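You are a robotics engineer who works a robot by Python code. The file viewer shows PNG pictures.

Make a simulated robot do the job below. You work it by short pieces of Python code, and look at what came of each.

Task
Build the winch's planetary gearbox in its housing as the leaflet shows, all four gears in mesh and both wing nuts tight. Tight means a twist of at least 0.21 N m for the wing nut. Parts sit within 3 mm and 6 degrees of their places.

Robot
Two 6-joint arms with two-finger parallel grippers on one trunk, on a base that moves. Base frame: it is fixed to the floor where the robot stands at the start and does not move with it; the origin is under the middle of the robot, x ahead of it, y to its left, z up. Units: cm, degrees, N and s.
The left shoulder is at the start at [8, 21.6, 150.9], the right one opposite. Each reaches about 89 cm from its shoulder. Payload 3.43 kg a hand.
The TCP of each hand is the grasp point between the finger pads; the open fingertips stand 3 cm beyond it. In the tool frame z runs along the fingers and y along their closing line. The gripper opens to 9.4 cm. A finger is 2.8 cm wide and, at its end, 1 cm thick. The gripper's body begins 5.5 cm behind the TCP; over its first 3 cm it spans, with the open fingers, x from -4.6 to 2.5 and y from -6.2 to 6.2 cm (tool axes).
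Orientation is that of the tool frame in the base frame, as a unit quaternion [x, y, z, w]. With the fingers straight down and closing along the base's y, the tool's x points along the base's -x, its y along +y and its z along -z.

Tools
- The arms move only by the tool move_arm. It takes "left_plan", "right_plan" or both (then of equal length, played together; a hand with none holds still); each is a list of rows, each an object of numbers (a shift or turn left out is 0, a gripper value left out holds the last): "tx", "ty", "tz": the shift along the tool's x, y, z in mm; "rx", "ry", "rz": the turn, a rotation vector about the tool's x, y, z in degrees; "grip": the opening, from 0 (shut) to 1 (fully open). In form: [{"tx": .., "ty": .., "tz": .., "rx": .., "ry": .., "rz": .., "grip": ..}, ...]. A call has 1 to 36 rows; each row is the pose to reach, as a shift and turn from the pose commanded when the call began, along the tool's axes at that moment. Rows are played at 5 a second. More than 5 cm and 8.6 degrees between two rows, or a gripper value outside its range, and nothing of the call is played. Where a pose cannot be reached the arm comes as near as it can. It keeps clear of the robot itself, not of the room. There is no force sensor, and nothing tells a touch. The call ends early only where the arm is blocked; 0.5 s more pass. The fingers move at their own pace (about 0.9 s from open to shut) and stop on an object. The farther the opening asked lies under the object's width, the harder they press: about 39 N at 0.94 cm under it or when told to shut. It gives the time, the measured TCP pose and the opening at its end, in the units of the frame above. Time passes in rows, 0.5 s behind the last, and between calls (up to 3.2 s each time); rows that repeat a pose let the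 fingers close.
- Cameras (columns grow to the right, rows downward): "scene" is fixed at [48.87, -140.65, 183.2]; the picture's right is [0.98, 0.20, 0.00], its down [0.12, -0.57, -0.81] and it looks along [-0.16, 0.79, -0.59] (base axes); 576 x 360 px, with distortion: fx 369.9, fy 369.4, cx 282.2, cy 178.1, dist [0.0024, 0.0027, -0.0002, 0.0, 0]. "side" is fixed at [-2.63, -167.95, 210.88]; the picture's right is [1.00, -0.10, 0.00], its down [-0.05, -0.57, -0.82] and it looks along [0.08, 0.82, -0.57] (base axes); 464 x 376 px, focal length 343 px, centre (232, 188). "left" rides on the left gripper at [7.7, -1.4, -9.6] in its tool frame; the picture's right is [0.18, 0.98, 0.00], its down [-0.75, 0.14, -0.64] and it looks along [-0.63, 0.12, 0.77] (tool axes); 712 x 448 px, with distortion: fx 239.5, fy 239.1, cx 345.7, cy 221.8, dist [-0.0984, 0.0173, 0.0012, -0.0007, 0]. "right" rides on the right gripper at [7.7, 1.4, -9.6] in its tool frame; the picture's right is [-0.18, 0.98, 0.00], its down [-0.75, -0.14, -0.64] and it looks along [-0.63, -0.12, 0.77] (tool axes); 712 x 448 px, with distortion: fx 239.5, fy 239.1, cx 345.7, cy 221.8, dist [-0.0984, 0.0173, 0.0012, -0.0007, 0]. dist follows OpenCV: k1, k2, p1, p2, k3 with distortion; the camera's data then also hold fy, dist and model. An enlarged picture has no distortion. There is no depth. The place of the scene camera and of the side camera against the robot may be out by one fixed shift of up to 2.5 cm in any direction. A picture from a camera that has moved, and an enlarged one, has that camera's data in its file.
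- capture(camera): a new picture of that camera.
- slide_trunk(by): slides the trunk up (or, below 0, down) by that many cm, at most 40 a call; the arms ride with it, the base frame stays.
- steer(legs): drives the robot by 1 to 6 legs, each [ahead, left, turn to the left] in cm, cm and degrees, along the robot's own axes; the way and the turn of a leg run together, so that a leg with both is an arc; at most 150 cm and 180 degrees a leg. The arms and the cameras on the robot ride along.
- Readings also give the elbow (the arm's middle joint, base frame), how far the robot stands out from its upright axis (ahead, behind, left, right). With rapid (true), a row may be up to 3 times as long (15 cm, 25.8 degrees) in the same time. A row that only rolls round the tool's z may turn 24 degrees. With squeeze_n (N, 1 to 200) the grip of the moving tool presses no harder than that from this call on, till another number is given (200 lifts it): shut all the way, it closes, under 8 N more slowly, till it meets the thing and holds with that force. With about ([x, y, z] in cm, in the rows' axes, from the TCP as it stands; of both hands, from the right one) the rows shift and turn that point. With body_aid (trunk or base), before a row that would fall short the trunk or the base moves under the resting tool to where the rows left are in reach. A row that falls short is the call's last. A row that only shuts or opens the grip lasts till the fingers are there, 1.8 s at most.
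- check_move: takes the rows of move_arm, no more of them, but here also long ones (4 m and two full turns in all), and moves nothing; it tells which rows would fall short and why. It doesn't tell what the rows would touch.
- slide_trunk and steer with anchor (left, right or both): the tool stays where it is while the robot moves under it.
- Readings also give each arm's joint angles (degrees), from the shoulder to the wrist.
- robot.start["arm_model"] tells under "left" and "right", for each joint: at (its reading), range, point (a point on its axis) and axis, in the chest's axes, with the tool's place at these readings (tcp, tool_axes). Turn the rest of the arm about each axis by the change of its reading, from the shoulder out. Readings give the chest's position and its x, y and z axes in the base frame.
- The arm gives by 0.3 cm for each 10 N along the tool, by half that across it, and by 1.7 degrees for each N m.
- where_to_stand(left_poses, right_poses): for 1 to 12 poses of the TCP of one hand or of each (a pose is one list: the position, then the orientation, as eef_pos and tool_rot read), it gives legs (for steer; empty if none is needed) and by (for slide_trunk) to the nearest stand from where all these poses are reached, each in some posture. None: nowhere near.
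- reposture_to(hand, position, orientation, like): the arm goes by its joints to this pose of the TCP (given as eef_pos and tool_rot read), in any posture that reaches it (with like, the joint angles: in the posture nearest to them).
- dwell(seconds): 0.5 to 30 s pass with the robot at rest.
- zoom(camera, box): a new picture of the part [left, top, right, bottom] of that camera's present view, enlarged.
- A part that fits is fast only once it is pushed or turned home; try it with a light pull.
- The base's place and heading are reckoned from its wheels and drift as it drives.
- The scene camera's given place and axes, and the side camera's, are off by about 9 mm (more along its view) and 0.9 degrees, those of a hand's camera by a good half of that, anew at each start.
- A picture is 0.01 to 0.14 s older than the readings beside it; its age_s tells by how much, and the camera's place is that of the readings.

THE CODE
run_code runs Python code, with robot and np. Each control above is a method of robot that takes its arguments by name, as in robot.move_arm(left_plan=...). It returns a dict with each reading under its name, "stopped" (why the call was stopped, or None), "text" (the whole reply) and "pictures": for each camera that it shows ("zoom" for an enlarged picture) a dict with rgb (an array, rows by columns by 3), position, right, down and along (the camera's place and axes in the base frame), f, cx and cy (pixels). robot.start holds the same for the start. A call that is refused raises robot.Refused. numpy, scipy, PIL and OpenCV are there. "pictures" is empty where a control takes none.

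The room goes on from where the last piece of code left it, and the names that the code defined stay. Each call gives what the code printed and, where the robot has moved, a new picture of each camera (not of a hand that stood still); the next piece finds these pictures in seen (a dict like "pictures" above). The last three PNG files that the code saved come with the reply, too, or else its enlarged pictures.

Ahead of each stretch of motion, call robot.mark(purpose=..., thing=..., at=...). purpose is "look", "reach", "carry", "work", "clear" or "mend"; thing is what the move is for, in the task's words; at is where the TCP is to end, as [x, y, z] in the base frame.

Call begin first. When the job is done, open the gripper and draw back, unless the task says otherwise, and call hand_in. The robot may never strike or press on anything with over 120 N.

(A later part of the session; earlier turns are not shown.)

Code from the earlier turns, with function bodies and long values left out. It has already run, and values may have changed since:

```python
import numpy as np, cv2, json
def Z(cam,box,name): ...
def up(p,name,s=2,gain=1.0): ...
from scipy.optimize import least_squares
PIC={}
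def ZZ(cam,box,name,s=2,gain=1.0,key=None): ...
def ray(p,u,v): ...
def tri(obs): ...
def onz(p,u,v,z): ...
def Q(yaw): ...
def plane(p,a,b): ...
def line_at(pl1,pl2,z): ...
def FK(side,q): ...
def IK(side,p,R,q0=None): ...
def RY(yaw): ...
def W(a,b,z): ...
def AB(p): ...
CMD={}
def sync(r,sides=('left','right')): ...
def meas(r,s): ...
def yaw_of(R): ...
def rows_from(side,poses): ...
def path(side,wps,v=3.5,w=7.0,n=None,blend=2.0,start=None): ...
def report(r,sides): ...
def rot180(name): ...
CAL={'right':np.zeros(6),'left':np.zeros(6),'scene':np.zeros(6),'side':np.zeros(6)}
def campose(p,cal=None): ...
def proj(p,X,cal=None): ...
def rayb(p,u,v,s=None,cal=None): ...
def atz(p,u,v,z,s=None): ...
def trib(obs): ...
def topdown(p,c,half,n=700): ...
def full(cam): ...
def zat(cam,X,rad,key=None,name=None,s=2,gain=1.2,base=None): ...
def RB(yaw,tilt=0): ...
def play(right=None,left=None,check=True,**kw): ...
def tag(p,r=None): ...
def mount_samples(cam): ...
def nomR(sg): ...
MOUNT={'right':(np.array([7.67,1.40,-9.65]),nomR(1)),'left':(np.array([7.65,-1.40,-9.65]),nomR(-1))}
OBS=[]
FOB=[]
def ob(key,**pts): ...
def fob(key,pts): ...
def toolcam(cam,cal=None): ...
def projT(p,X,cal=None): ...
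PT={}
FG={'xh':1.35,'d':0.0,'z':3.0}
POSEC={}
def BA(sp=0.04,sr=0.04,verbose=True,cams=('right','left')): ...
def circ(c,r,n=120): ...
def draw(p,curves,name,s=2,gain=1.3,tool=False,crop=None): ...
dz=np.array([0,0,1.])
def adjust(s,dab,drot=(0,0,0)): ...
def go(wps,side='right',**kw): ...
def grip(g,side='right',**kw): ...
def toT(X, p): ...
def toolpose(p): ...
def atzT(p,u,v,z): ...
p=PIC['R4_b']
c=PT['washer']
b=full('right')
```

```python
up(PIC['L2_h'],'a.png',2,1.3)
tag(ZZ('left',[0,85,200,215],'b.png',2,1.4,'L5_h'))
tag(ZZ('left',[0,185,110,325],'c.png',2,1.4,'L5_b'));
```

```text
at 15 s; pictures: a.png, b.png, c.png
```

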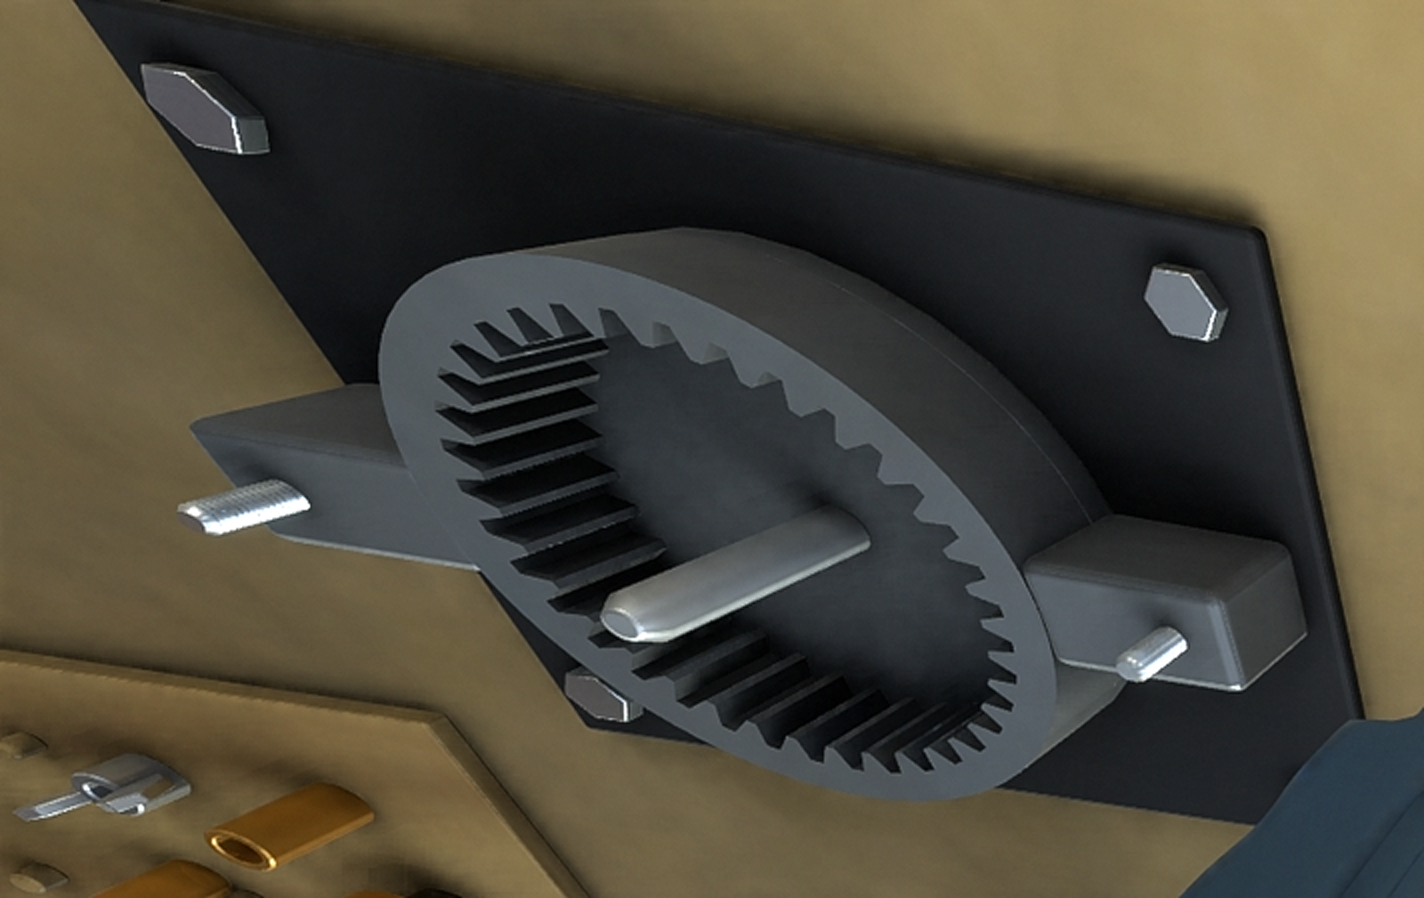

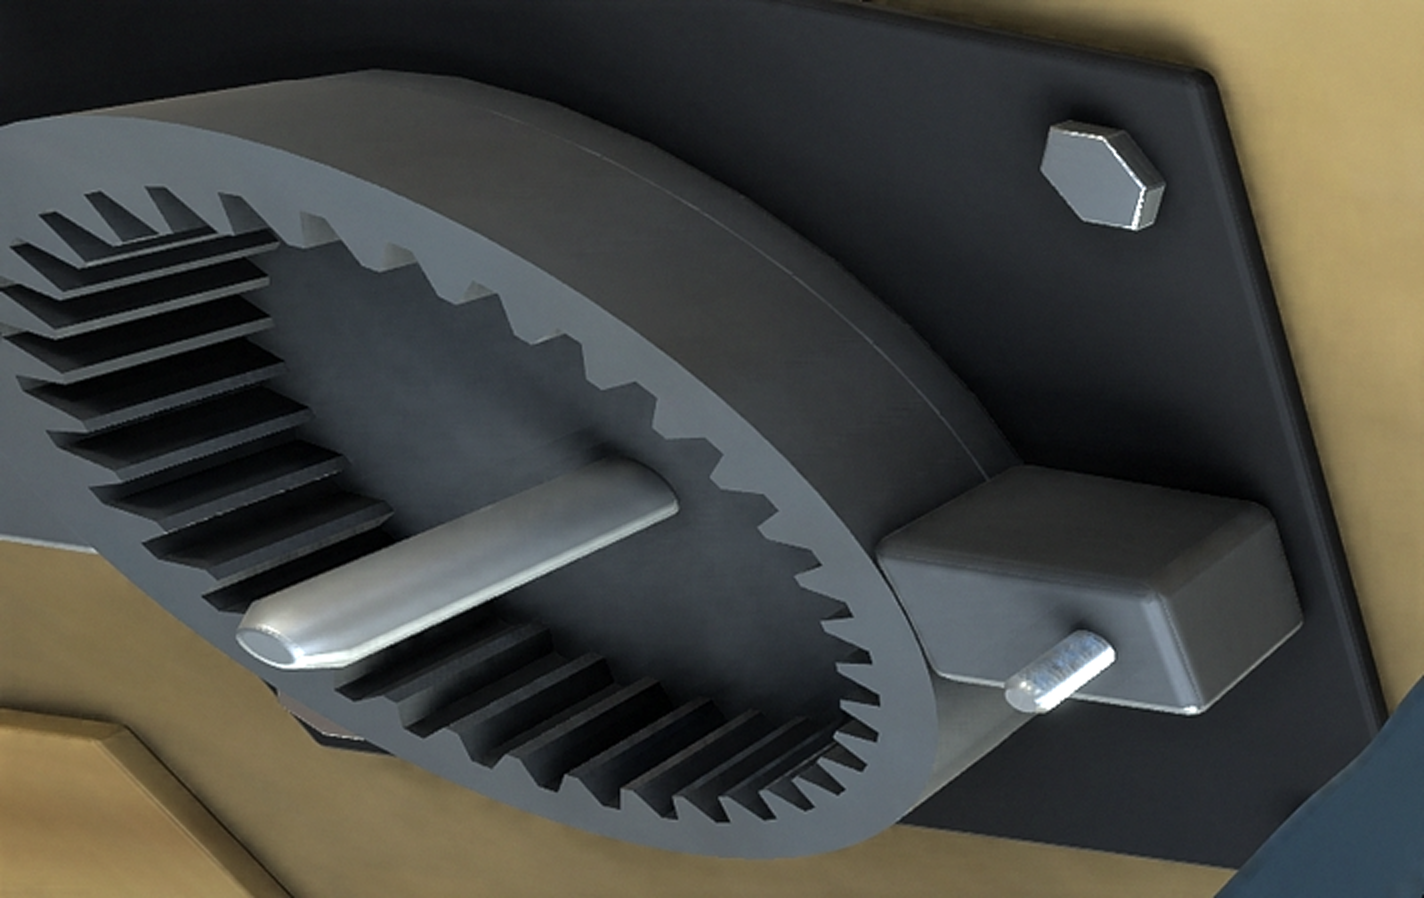

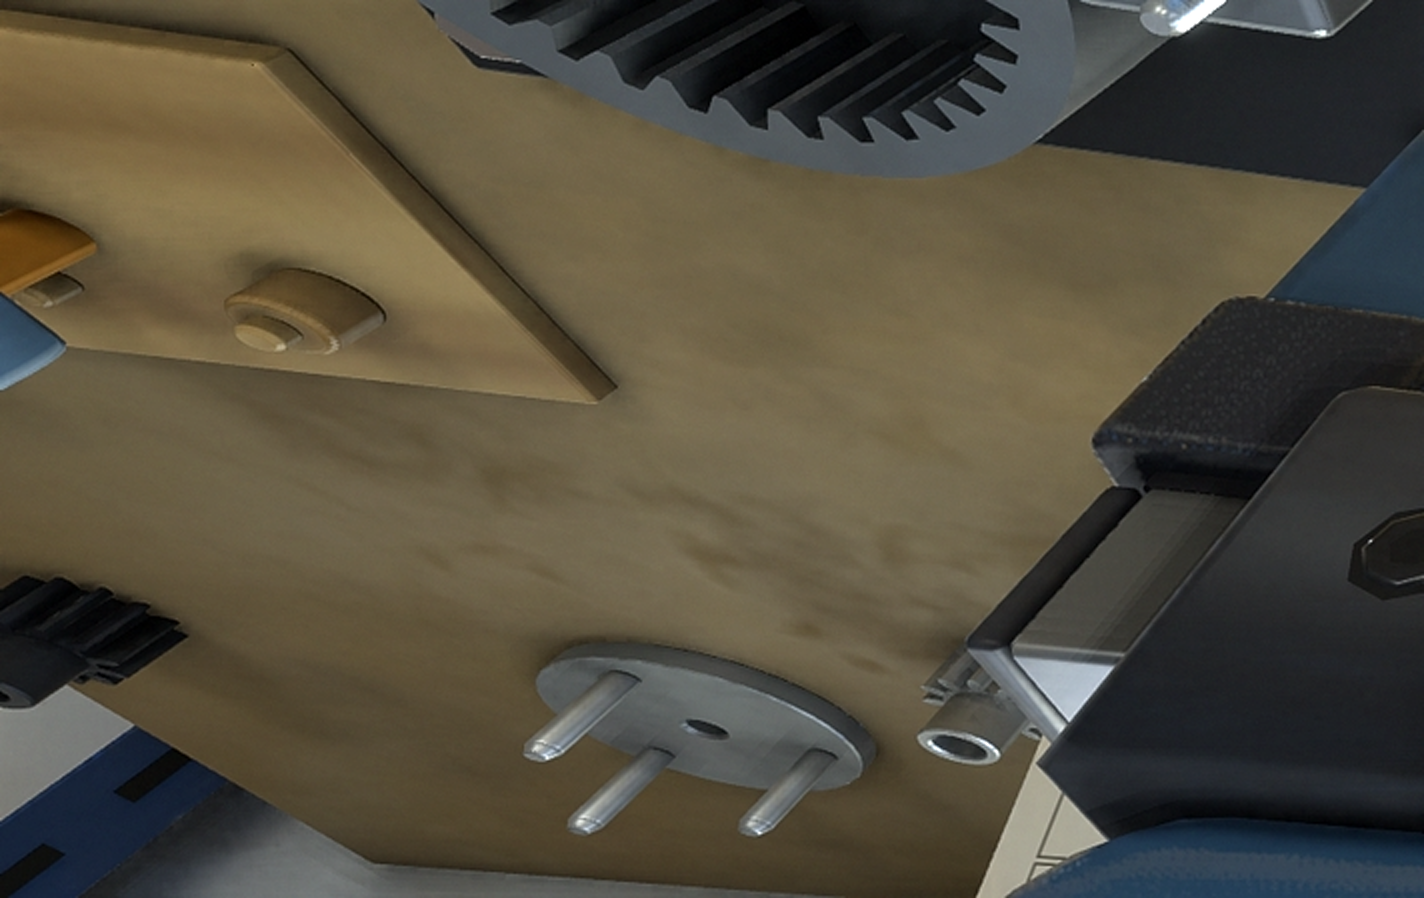

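```python
ob('R5_h',shaft=(856,469),studR=(172,595),boltFL=(1176,719))
ob('R5_l',shaft=(302,447),studL=(1169,237),boltFL=(707,762))
ob('R5_s',studR=(826,524))
ob('R5_f',boltFR=(670,132))
ob('R5_b',nut1=(936,260),nut2=(509,420),bush1b=(1043,524),bush2=(915,614),bush3=(406,716))
ob('R4_b',bush1b=(982,609))
fob('R5_f',{(1,1):(856,184),(1,-1):(312,282),(-1,-1):(429,655)})
ob('L2_h',shaft=(620,624),studR=(192,521),studL=(1131,668),boltNL=(1181,306),boltFR=(595,698),bush1=(240,850))
ob('L5_h',shaft=(266,647),studL=(1021,697),boltNL=(1091,180))
ob('L3_w',washer=(488,370))
ob('L5_b',bc=(598,402),studL=(1156,19))
fob('L5_f',{(1,-1):(266,212),(-1,-1):(280,462),(1,1):(1228,380),(-1,1):(1142,588)})
BA()
p=PIC['R5_f'];print('washer in tool',atzT(p,622,470,2.44))
draw(p,[circ(atzT(p,622,468,2.44),1.54),circ(atzT(p,622,468,2.44),.58)],'a.png',tool=True);
```

```text
cost 24.9 n 101
calR [ 0.592  0.527 -0.882 -0.051  0.03   0.09 ] [0.05  0.062 0.129 0.188 0.168 0.1  ]
calL [ 0.672  0.149 -0.228 -0.307  0.054 -0.027] [0.038 0.078 0.088 0.27  0.108 0.092]
{'xh': np.float64(1.381), 'd': np.float64(0.112), 'z': np.float64(3.007)}
bc [ 81.801 -46.237  86.547] [0.083 0.045 0.148]
boltFR [ 69.832 -40.68   87.142] [0.074 0.044 0.139]
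boltNL [ 57.897 -23.699  87.118] [0.169 0.339 0.503]
bush1 [ 74.984 -50.028  88.98 ] [0.071 0.036 0.136]
bush1b [ 77.598 -53.973  89.042] [0.097 0.072 0.164]
bush2 [ 78.622 -55.995  89.039] [0.073 0.04  0.129]
bush3 [ 79.026 -62.533  89.114] [0.076 0.047 0.135]
nut1 [ 74.868 -54.307  87.752] [0.071 0.04  0.13 ]
nut2 [ 76.035 -59.979  87.818] [0.074 0.045 0.133]
shaft [ 63.862 -32.181  92.734] [0.065 0.046 0.115]
studL [ 63.901 -24.027  91.399] [0.069 0.047 0.121]
studR [ 63.855 -40.317  91.556] [0.065 0.047 0.126]
washer [ 78.818 -49.701  88.027] [0.076 0.037 0.137]
('left', 9.1) [-0.022 -0.032  0.002 -0.004  0.013 -0.014]
('left', 10.3) [ 0.015  0.01   0.001  0.002 -0.006  0.016]
('left', 15.3) [ 0.018  0.023  0.003 -0.001 -0.014 -0.   ]
('right', 6.4) [ 0.038  0.01   0.04   0.005 -0.017 -0.001]
('right', 9.1) [ 0.034 -0.007  0.002  0.002 -0.015 -0.001]
('right', 10.3) [-0.055 -0.016 -0.012 -0.004  0.017 -0.008]
('right', 11.6) [ 0.005  0.057 -0.024  0.013 -0.     0.002]
('right', 15.3) [-0.044 -0.041 -0.009 -0.014  0.019 -0.008]
[]
washer in tool [ 0.09  -0.001  2.44 ]
at 15 s; pictures: a.png
```

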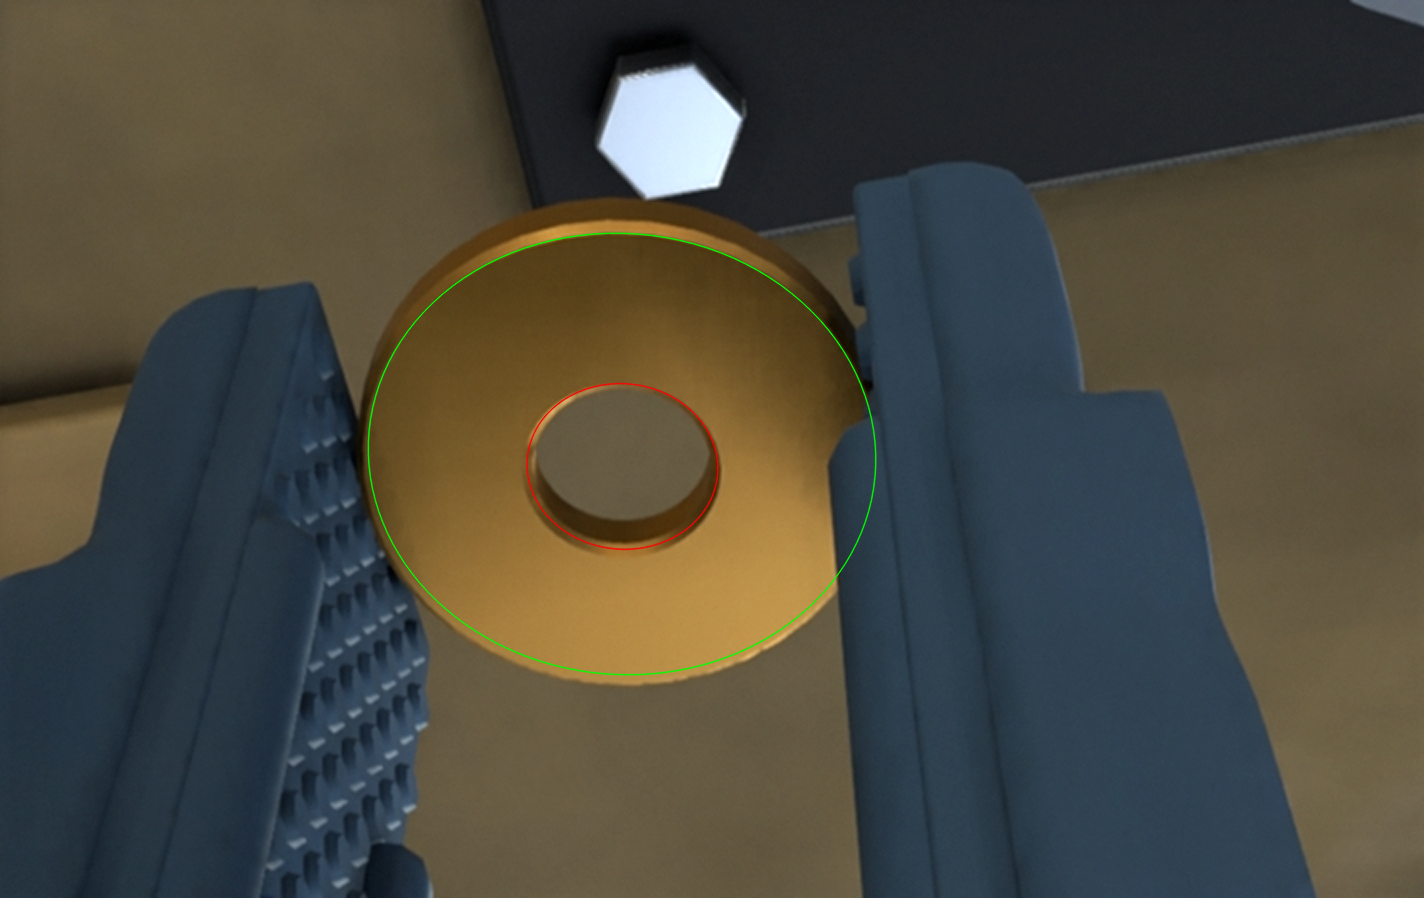

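```python
LEV=[['bush1','bush1b','bush2','bush3'],['nut1','nut2'],['studL','studR'],['boltFR','boltNL','boltFL','boltNR']]
def BA(sp=0.04,sr=0.06,verbose=1):
    def tk(o): return (PIC[o[0]]['cam'],PIC[o[0]]['t'])
    names=sorted({o[1] for o in OBS});names=[n for n in names if len({tk(o) for o in OBS if o[1]==n})>1]
    ob_=[o for o in OBS if o[1] in names]
    for n in names:
        if n not in PT: PT[n]=trib([(PIC[k],uv[0],uv[1],1) for k,m,uv,_ in ob_ if m==n])[0]
    ts=sorted({tk(o) for o in ob_})
    x0=np.r_[CAL['right'],CAL['left'],FG['xh'],FG['d'],FG['z'],np.concatenate([PT[n] for n in names]),np.concatenate([POSEC.get(t,np.zeros(6)) for t in ts])]
    ni={n:15+3*i for i,n in enumerate(names)};ti={t:15+3*len(names)+6*i for i,t in enumerate(ts)}
    keys=sorted({o[0] for o in ob_});grp={k:[o for o in ob_ if o[0]==k] for k in keys}
    base={}
    for k in keys:
        q={a:b for a,b in PIC[k].items() if a not in('dp','dr')};base[k]=campose(q,np.zeros(6))
    UV={k:np.array([o[2] for o in grp[k]]) for k in keys};IX={k:np.array([[ni[o[1]]+j for j in range(3)] for o in grp[k]]) for k in keys};SG={k:np.array([o[3] for o in grp[k]])[:,None] for k in keys}
    def rv(v): return cv2.Rodrigues(np.radians(v))[0]
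    def f(x,det=False):
        cal={'right':x[:6],'left':x[6:12]};cr={c:rv(v[3:]) for c,v in cal.items()};res=[];lab=[]
        for k in keys:
            p=PIC[k];i=ti[(p['cam'],p['t'])];o,Rc=base[k];o=o+Rc@cal[p['cam']][:3]+x[i:i+3];Rc=rv(x[i+3:i+6])@Rc@cr[p['cam']]
            Y=(x[IX[k]]-o)@Rc;e=(p['f']*Y[:,:2]/Y[:,2:]+[p['cx'],p['cy']]-UV[k])/SG[k]
            res.append(e.ravel())
            if det: lab+=[(k,o[1],ee) for o,ee in zip(grp[k],e)]
        for k,sx,sy,uv in FOB:
            p=PIC[k];o,Rc=MOUNT[p['cam']];Y=(np.array([sx*x[12],sy*(p['gw']/2+x[13]),x[14]])-o-Rc@cal[p['cam']][:3])@Rc@cr[p['cam']]
            e=(p['f']*Y[:2]/Y[2]+[p['cx'],p['cy']]-uv)/1.5;res.append(e);lab.append((k,(sx,sy),e))
        for c in cal.values(): res.append(c/np.array([.4,.4,.6,.5,.5,.5]))
        res.append([(x[12]-1.38)/.05,x[13]/.1,(x[14]-3)/.04])
        for g in LEV:
            z=np.array([x[ni[n]+2] for n in g if n in ni])
            if len(z)>1: res.append((z-z.mean())/0.01)
        for t in ts: res.append(x[ti[t]:ti[t]+6]/np.array([sp]*3+[sr]*3))
        return lab if det else np.concatenate(res)
    s=least_squares(f,x0,loss='soft_l1',f_scale=2.0);x=s.x
    CAL['right']=x[:6].copy();CAL['left']=x[6:12].copy();FG.update(xh=x[12],d=x[13],z=x[14])
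    for n in names: PT[n]=x[ni[n]:ni[n]+3].copy()
    for t in ts: POSEC[t]=x[ti[t]:ti[t]+6].copy()
    for p in PIC.values():
        t=(p.get('cam'),p.get('t'))
        if t in POSEC: p['dp']=POSEC[t][:3];p['dr']=POSEC[t][3:]
    sd=np.sqrt(np.diag(np.linalg.inv(s.jac.T@s.jac)))
    print('cost',round(s.cost,1),'n',len(s.fun)-len(x));print('calR',CAL['right'],sd[:6]);print('calL',CAL['left'],sd[6:12]);print({k:round(float(v),3) for k,v in FG.items()})
    if verbose:
        for n in names: print(n,PT[n],sd[ni[n]:ni[n]+3])
    if verbose>1:
        for t in ts: print(t,POSEC[t])
    print([(k,n,e.round(1)) for k,n,e in f(x,True) if np.abs(e).max()>1.8])
BA(verbose=2)
```

```text
cost 27.0 n 111
calR [ 0.503  0.551 -0.917  0.005  0.338  0.205] [0.034 0.063 0.127 0.196 0.116 0.088]
calL [ 0.66   0.071 -0.242 -0.605  0.074  0.043] [0.038 0.073 0.088 0.246 0.11  0.085]
{'xh': 1.383, 'd': 0.115, 'z': 3.007}
bc [ 81.768 -46.172  86.634] [0.082 0.04  0.144]
boltFR [ 69.833 -40.654  87.145] [0.073 0.045 0.134]
boltNL [ 57.918 -23.646  87.145] [0.067 0.062 0.135]
bush1 [ 74.962 -49.979  89.029] [0.07  0.032 0.13 ]
bush1b [ 77.597 -53.935  89.03 ] [0.074 0.037 0.13 ]
bush2 [ 78.619 -55.946  89.029] [0.073 0.035 0.13 ]
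bush3 [ 79.052 -62.509  89.032] [0.076 0.045 0.13 ]
nut1 [ 74.856 -54.254  87.761] [0.072 0.033 0.131]
nut2 [ 76.043 -59.939  87.763] [0.074 0.041 0.131]
shaft [ 63.847 -32.152  92.739] [0.064 0.042 0.114]
studL [ 63.868 -23.967  91.474] [0.067 0.041 0.116]
studR [ 63.858 -40.338  91.478] [0.064 0.048 0.116]
washer [ 78.794 -49.643  88.072] [0.076 0.032 0.136]
('left', 9.1) [-0.022 -0.033 -0.002 -0.009  0.024 -0.038]
('left', 10.3) [ 0.012  0.008  0.001  0.005 -0.011  0.029]
('left', 15.3) [ 0.023  0.019  0.005  0.002 -0.032  0.   ]
('right', 6.4) [ 0.039 -0.016  0.022 -0.013 -0.033 -0.012]
('right', 9.1) [ 0.027 -0.005  0.     0.007 -0.03  -0.002]
('right', 10.3) [-0.049  0.006 -0.016  0.007  0.037 -0.007]
('right', 11.6) [ 0.005  0.106 -0.025  0.042 -0.     0.007]
('right', 15.3) [-0.041 -0.054  0.014 -0.025  0.036 -0.018]
[('R1_f', (-1, 1), array([ 0. , -1.8]))]
at 15 s; pictures: none, as the robot has not moved
```

```python
zt_w=toT(PT['washer'],PIC['R4_w']);print(zt_w);wT=atzT(PIC['R5_f'],622,470,zt_w[2]);print('washer in tool',wT)
H=PT['shaft'].copy()
p=PIC['R5_h']
rim=[(356,480),(375,640),(450,760),(680,852),(900,790),(1060,670),(1190,440),(1240,200),(1212,0),(420,190),(528,0)]
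def fitc(pts):
    A=np.c_[2*pts[:,:2],np.ones(len(pts))];s=np.linalg.lstsq(A,(pts[:,:2]**2).sum(1),rcond=None)[0];r=np.sqrt(s[2]+s[:2]@s[:2]);return s[:2],r,np.linalg.norm(pts[:,:2]-s[:2],axis=1)-r
for z in (89.8,90,90.2,90.4):
    print(z,fitc(np.array([atz(p,u,v,z) for u,v in rim]))[:2],fitc(np.array([atz(PIC['L2_h'],u,v,z) for u,v in [(379,370),(420,285),(520,255),(700,305),(900,440),(1020,580),(1057,700),(1000,786),(900,800),(700,745),(520,615),(420,480)]]))[:2])
q=PIC['L5_h']
draw(q,[circ(H-5.5*dz,.5),circ(H-.5*dz,.5),circ(H,.28),circ([H[0],H[1],90.1],5.5)],'a.png');
```

```text
[0.187 0.056 2.282]
washer in tool [0.18  0.018 2.282]
89.8 (array([ 63.942, -32.091]), np.float64(5.6734952274750245)) (array([ 64.067, -32.366]), np.float64(5.609722195311356))
90 (array([ 63.908, -32.161]), np.float64(5.6135000160355855)) (array([ 63.95 , -32.154]), np.float64(5.561296582232573))
90.2 (array([ 63.875, -32.231]), np.float64(5.553504804596336)) (array([ 63.832, -31.943]), np.float64(5.512870969153894))
90.4 (array([ 63.842, -32.302]), np.float64(5.493509593156206)) (array([ 63.715, -31.732]), np.float64(5.464445356074743))
at 15 s; pictures: a.png
```

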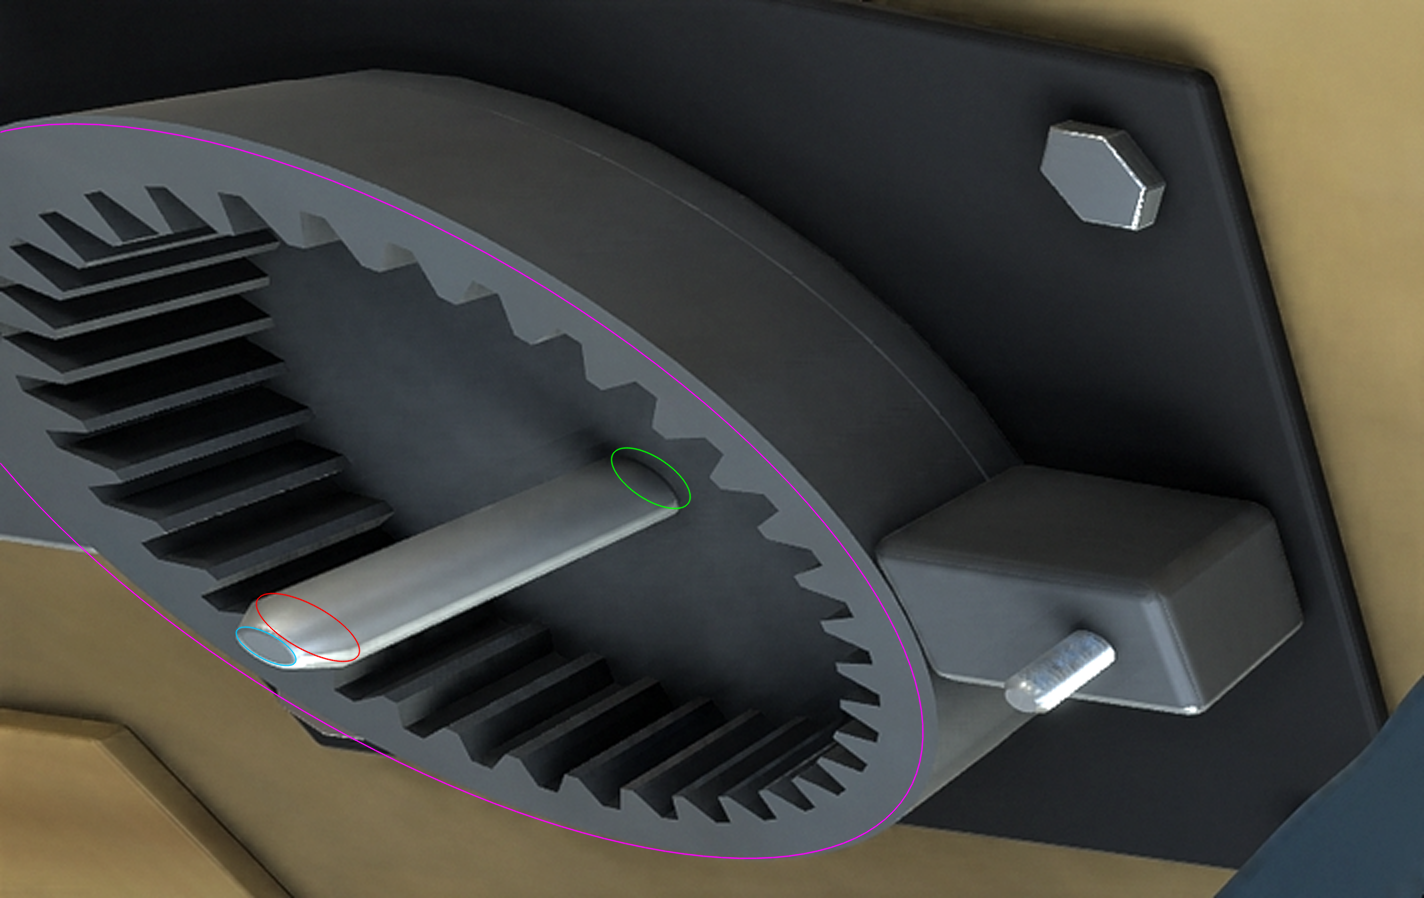

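```python
H=np.array([63.87,-32.15,92.74])
r=go([((64.05,-32.17,97.2),0),((64.05,-32.17,95.8),0)],v=3,blend=1.0)
b=full('right')
tag(ZZ('right',[290,140,400,225],'a.png',2,1.3,'R6_f'))
tag(ZZ('right',[170,85,520,200],'b.png',2,1.3,'R6_h'))
tag(zat('left',H+dz,3.5,'L6','c.png'))
p=PIC['R6_f'];print(toT(H,p),toolpose(p)[0]);draw(p,[circ(H,.28),circ(H-.4*dz,.5)],'a.png');
```

```text
right t 16.9 ab [ 64.04 -32.15  95.88] yaw -0.09 err [-0.01  0.02  0.08] [ 0.19  0.26 -0.09] grip 3.06 q [-36.5, -2.7, 0.0, 110.5, 0.4, -107.7, 37.2] chest 146.64 stop None
[0.13  0.084 3.151] [ 64.013 -32.254  95.89 ]
at 17 s; pictures: scene, right, side, b.png, c.png, a.png
```

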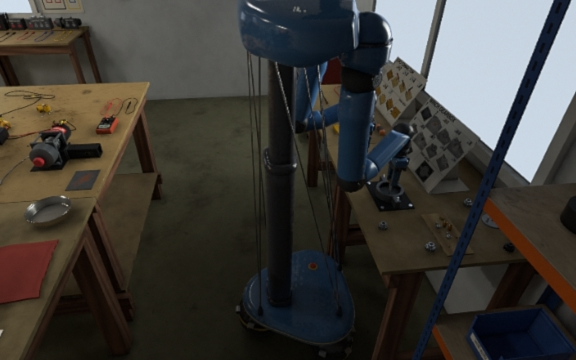

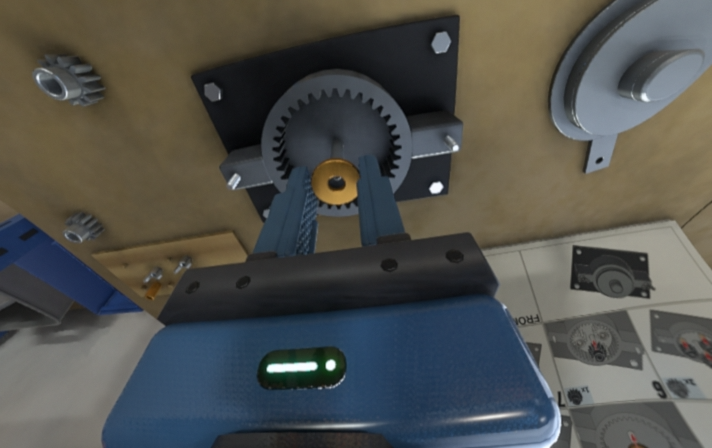

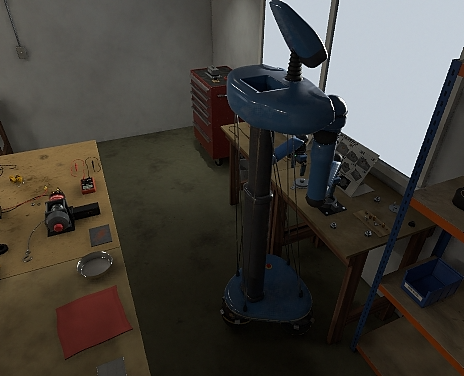

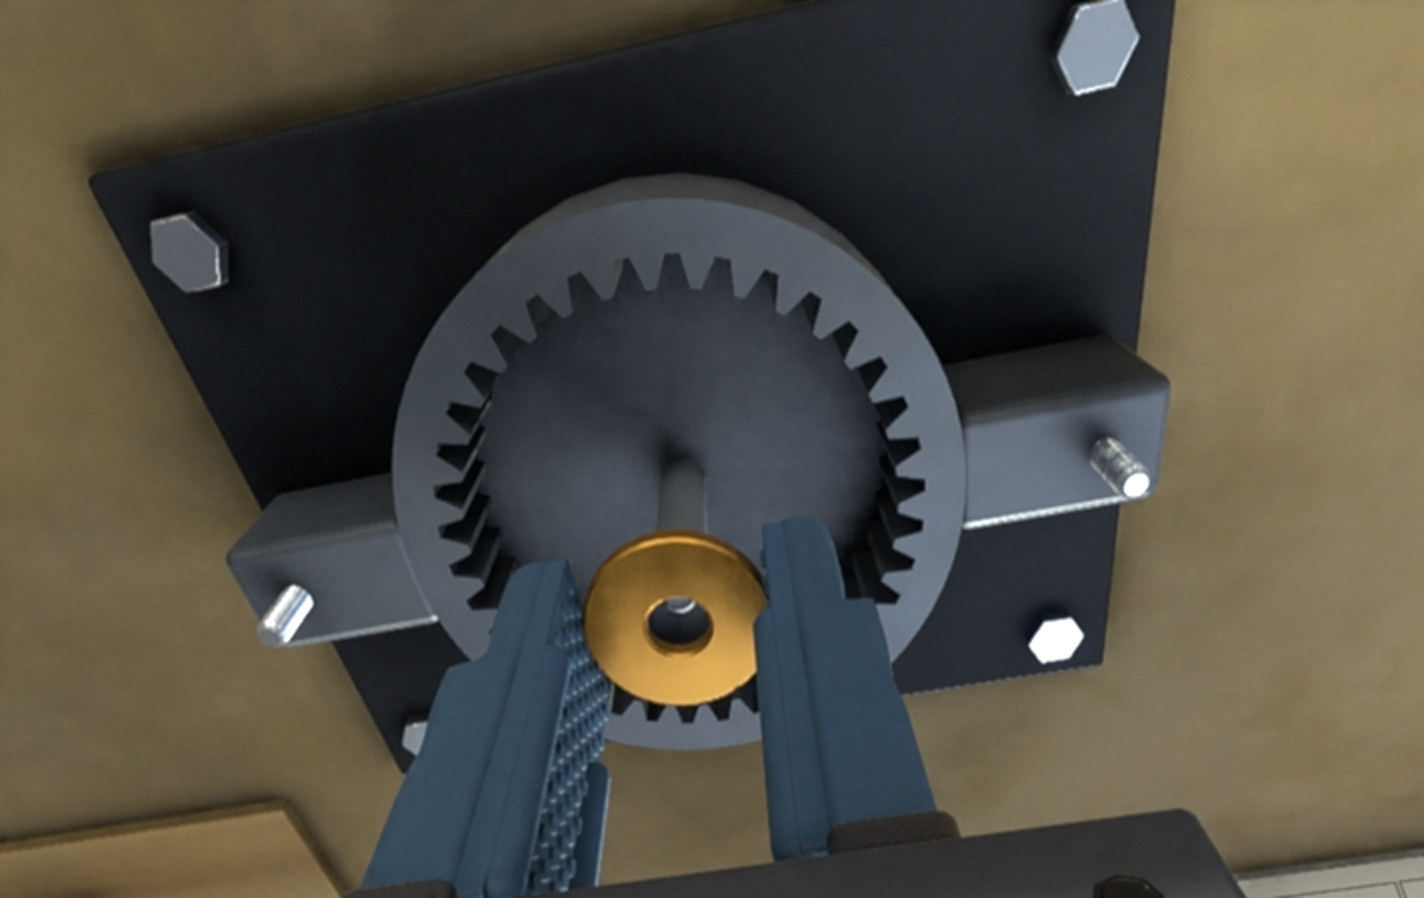

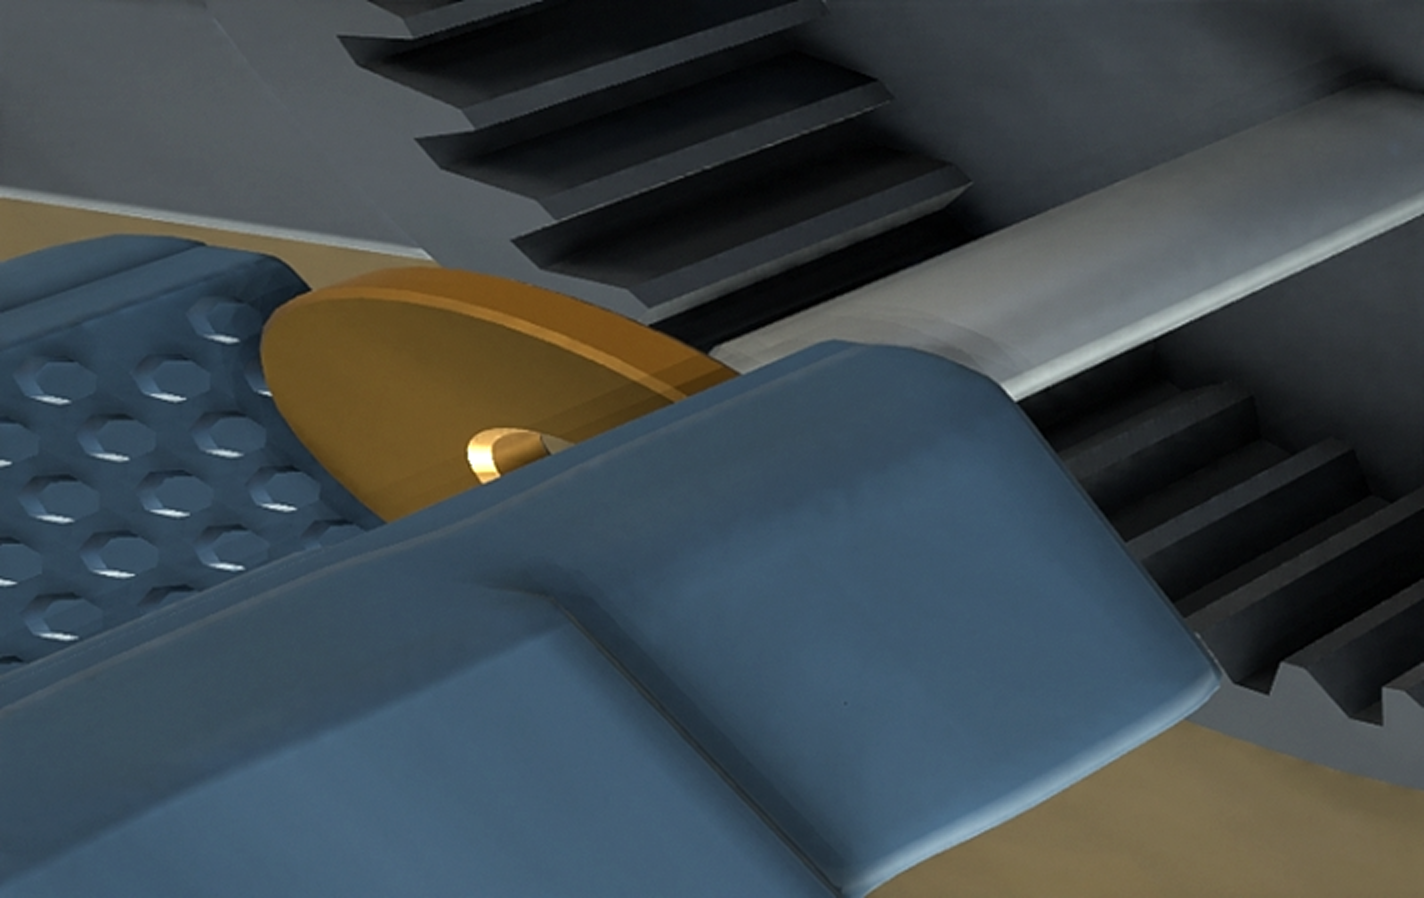

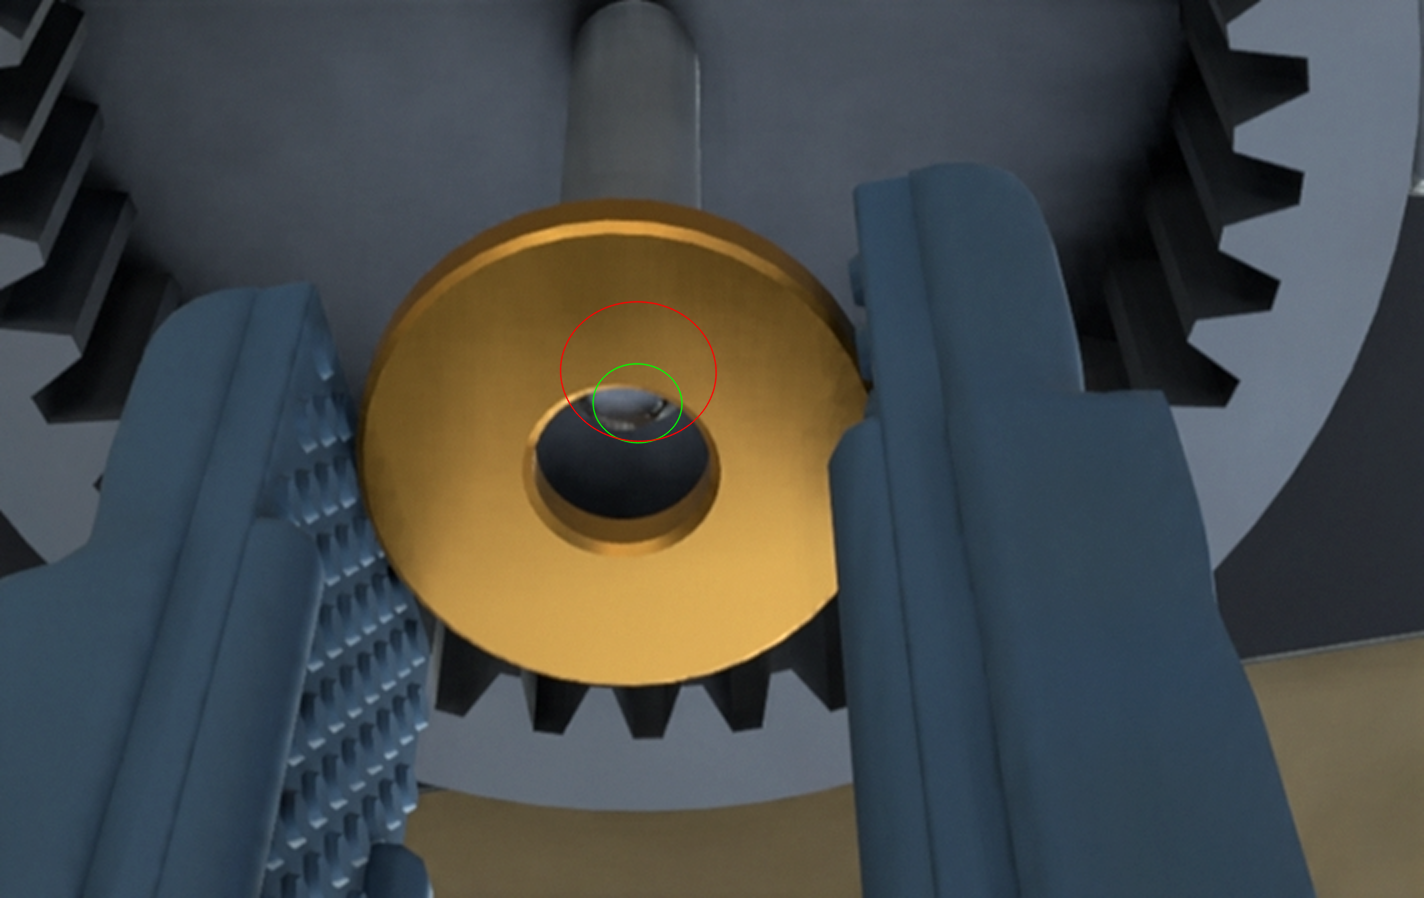

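```python
ob('R6_h',studL=(1135,485),studR=(271,634),boltFL=(1056,640),boltNL=(1099,47),boltNR=(185,253))
ob('L2_h',boltNR=(190,108))
r=go([((64.04,-32.17,94.3),0)],v=0.8)
p=tag(ZZ('right',[290,140,400,225],'a.png',2,1.3,'R7_f'))
print(atzT(p,622,470,2.28))
```

```text
right t 18.0 ab [ 64.02 -32.07  94.51] yaw -0.09 err [-0.02  0.1   0.21] [ 0.19  0.26 -0.09] grip 3.06 q [-36.5, -3.1, 0.0, 108.2, 0.3, -105.0, 37.2] chest 146.63 stop None
[0.181 0.018 2.28 ]
at 18 s; pictures: scene, right, side, a.png
```

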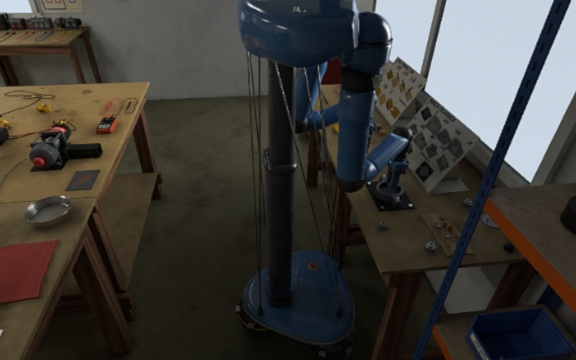

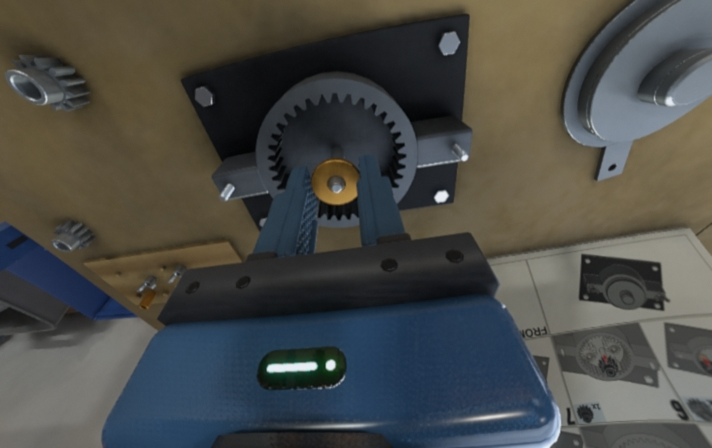

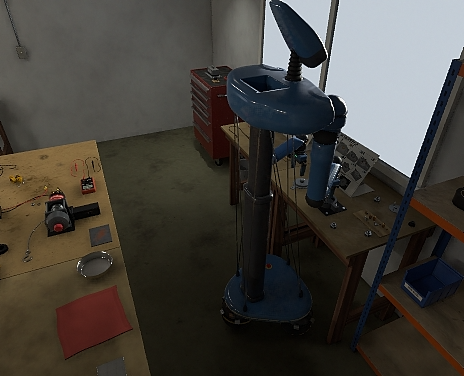

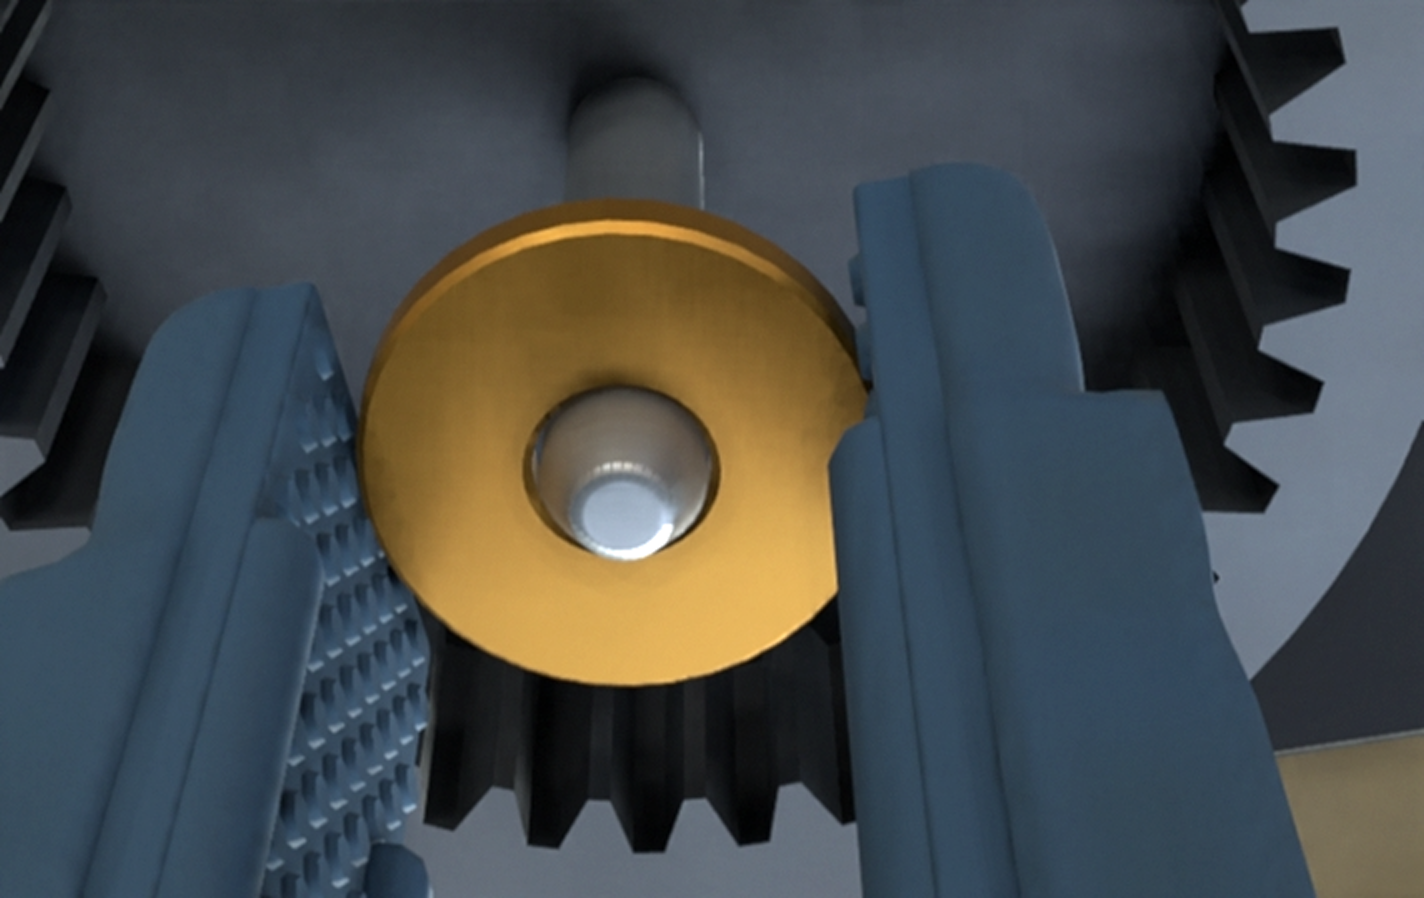

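```python
ob('R7_f',shaft=(622,513))
r=go([((64.04,-32.17,90.45),0)],v=1.2)
p=tag(ZZ('right',[290,140,400,225],'a.png',2,1.6,'R8_f'))
robot.mark(purpose='clear',thing='washer',at=list(CMD['right'][0]))
r=grip(0.41)
p=tag(ZZ('right',[290,140,400,225],'b.png',2,1.6,'R9_f'))
up(PIC['L1_car'],'c.png',2,1.5)
```

```text
right t 19.6 ab [ 64.05 -32.18  90.42] yaw -0.09 err [ 0.01 -0.01 -0.03] [ 0.19  0.26 -0.09] grip 3.06 q [-36.5, -3.7, 0.0, 101.6, 0.3, -97.9, 37.2] chest 146.63 stop None
right t 20.6 ab [ 64.07 -32.17  90.46] yaw -0.09 err [ 0.03 -0.    0.01] [ 0.19  0.26 -0.09] grip 3.91 q [-36.5, -3.6, 0.0, 101.6, 0.3, -97.9, 37.1] chest 146.64 stop None
at 21 s; pictures: scene, right, side, a.png, b.png, c.png
```

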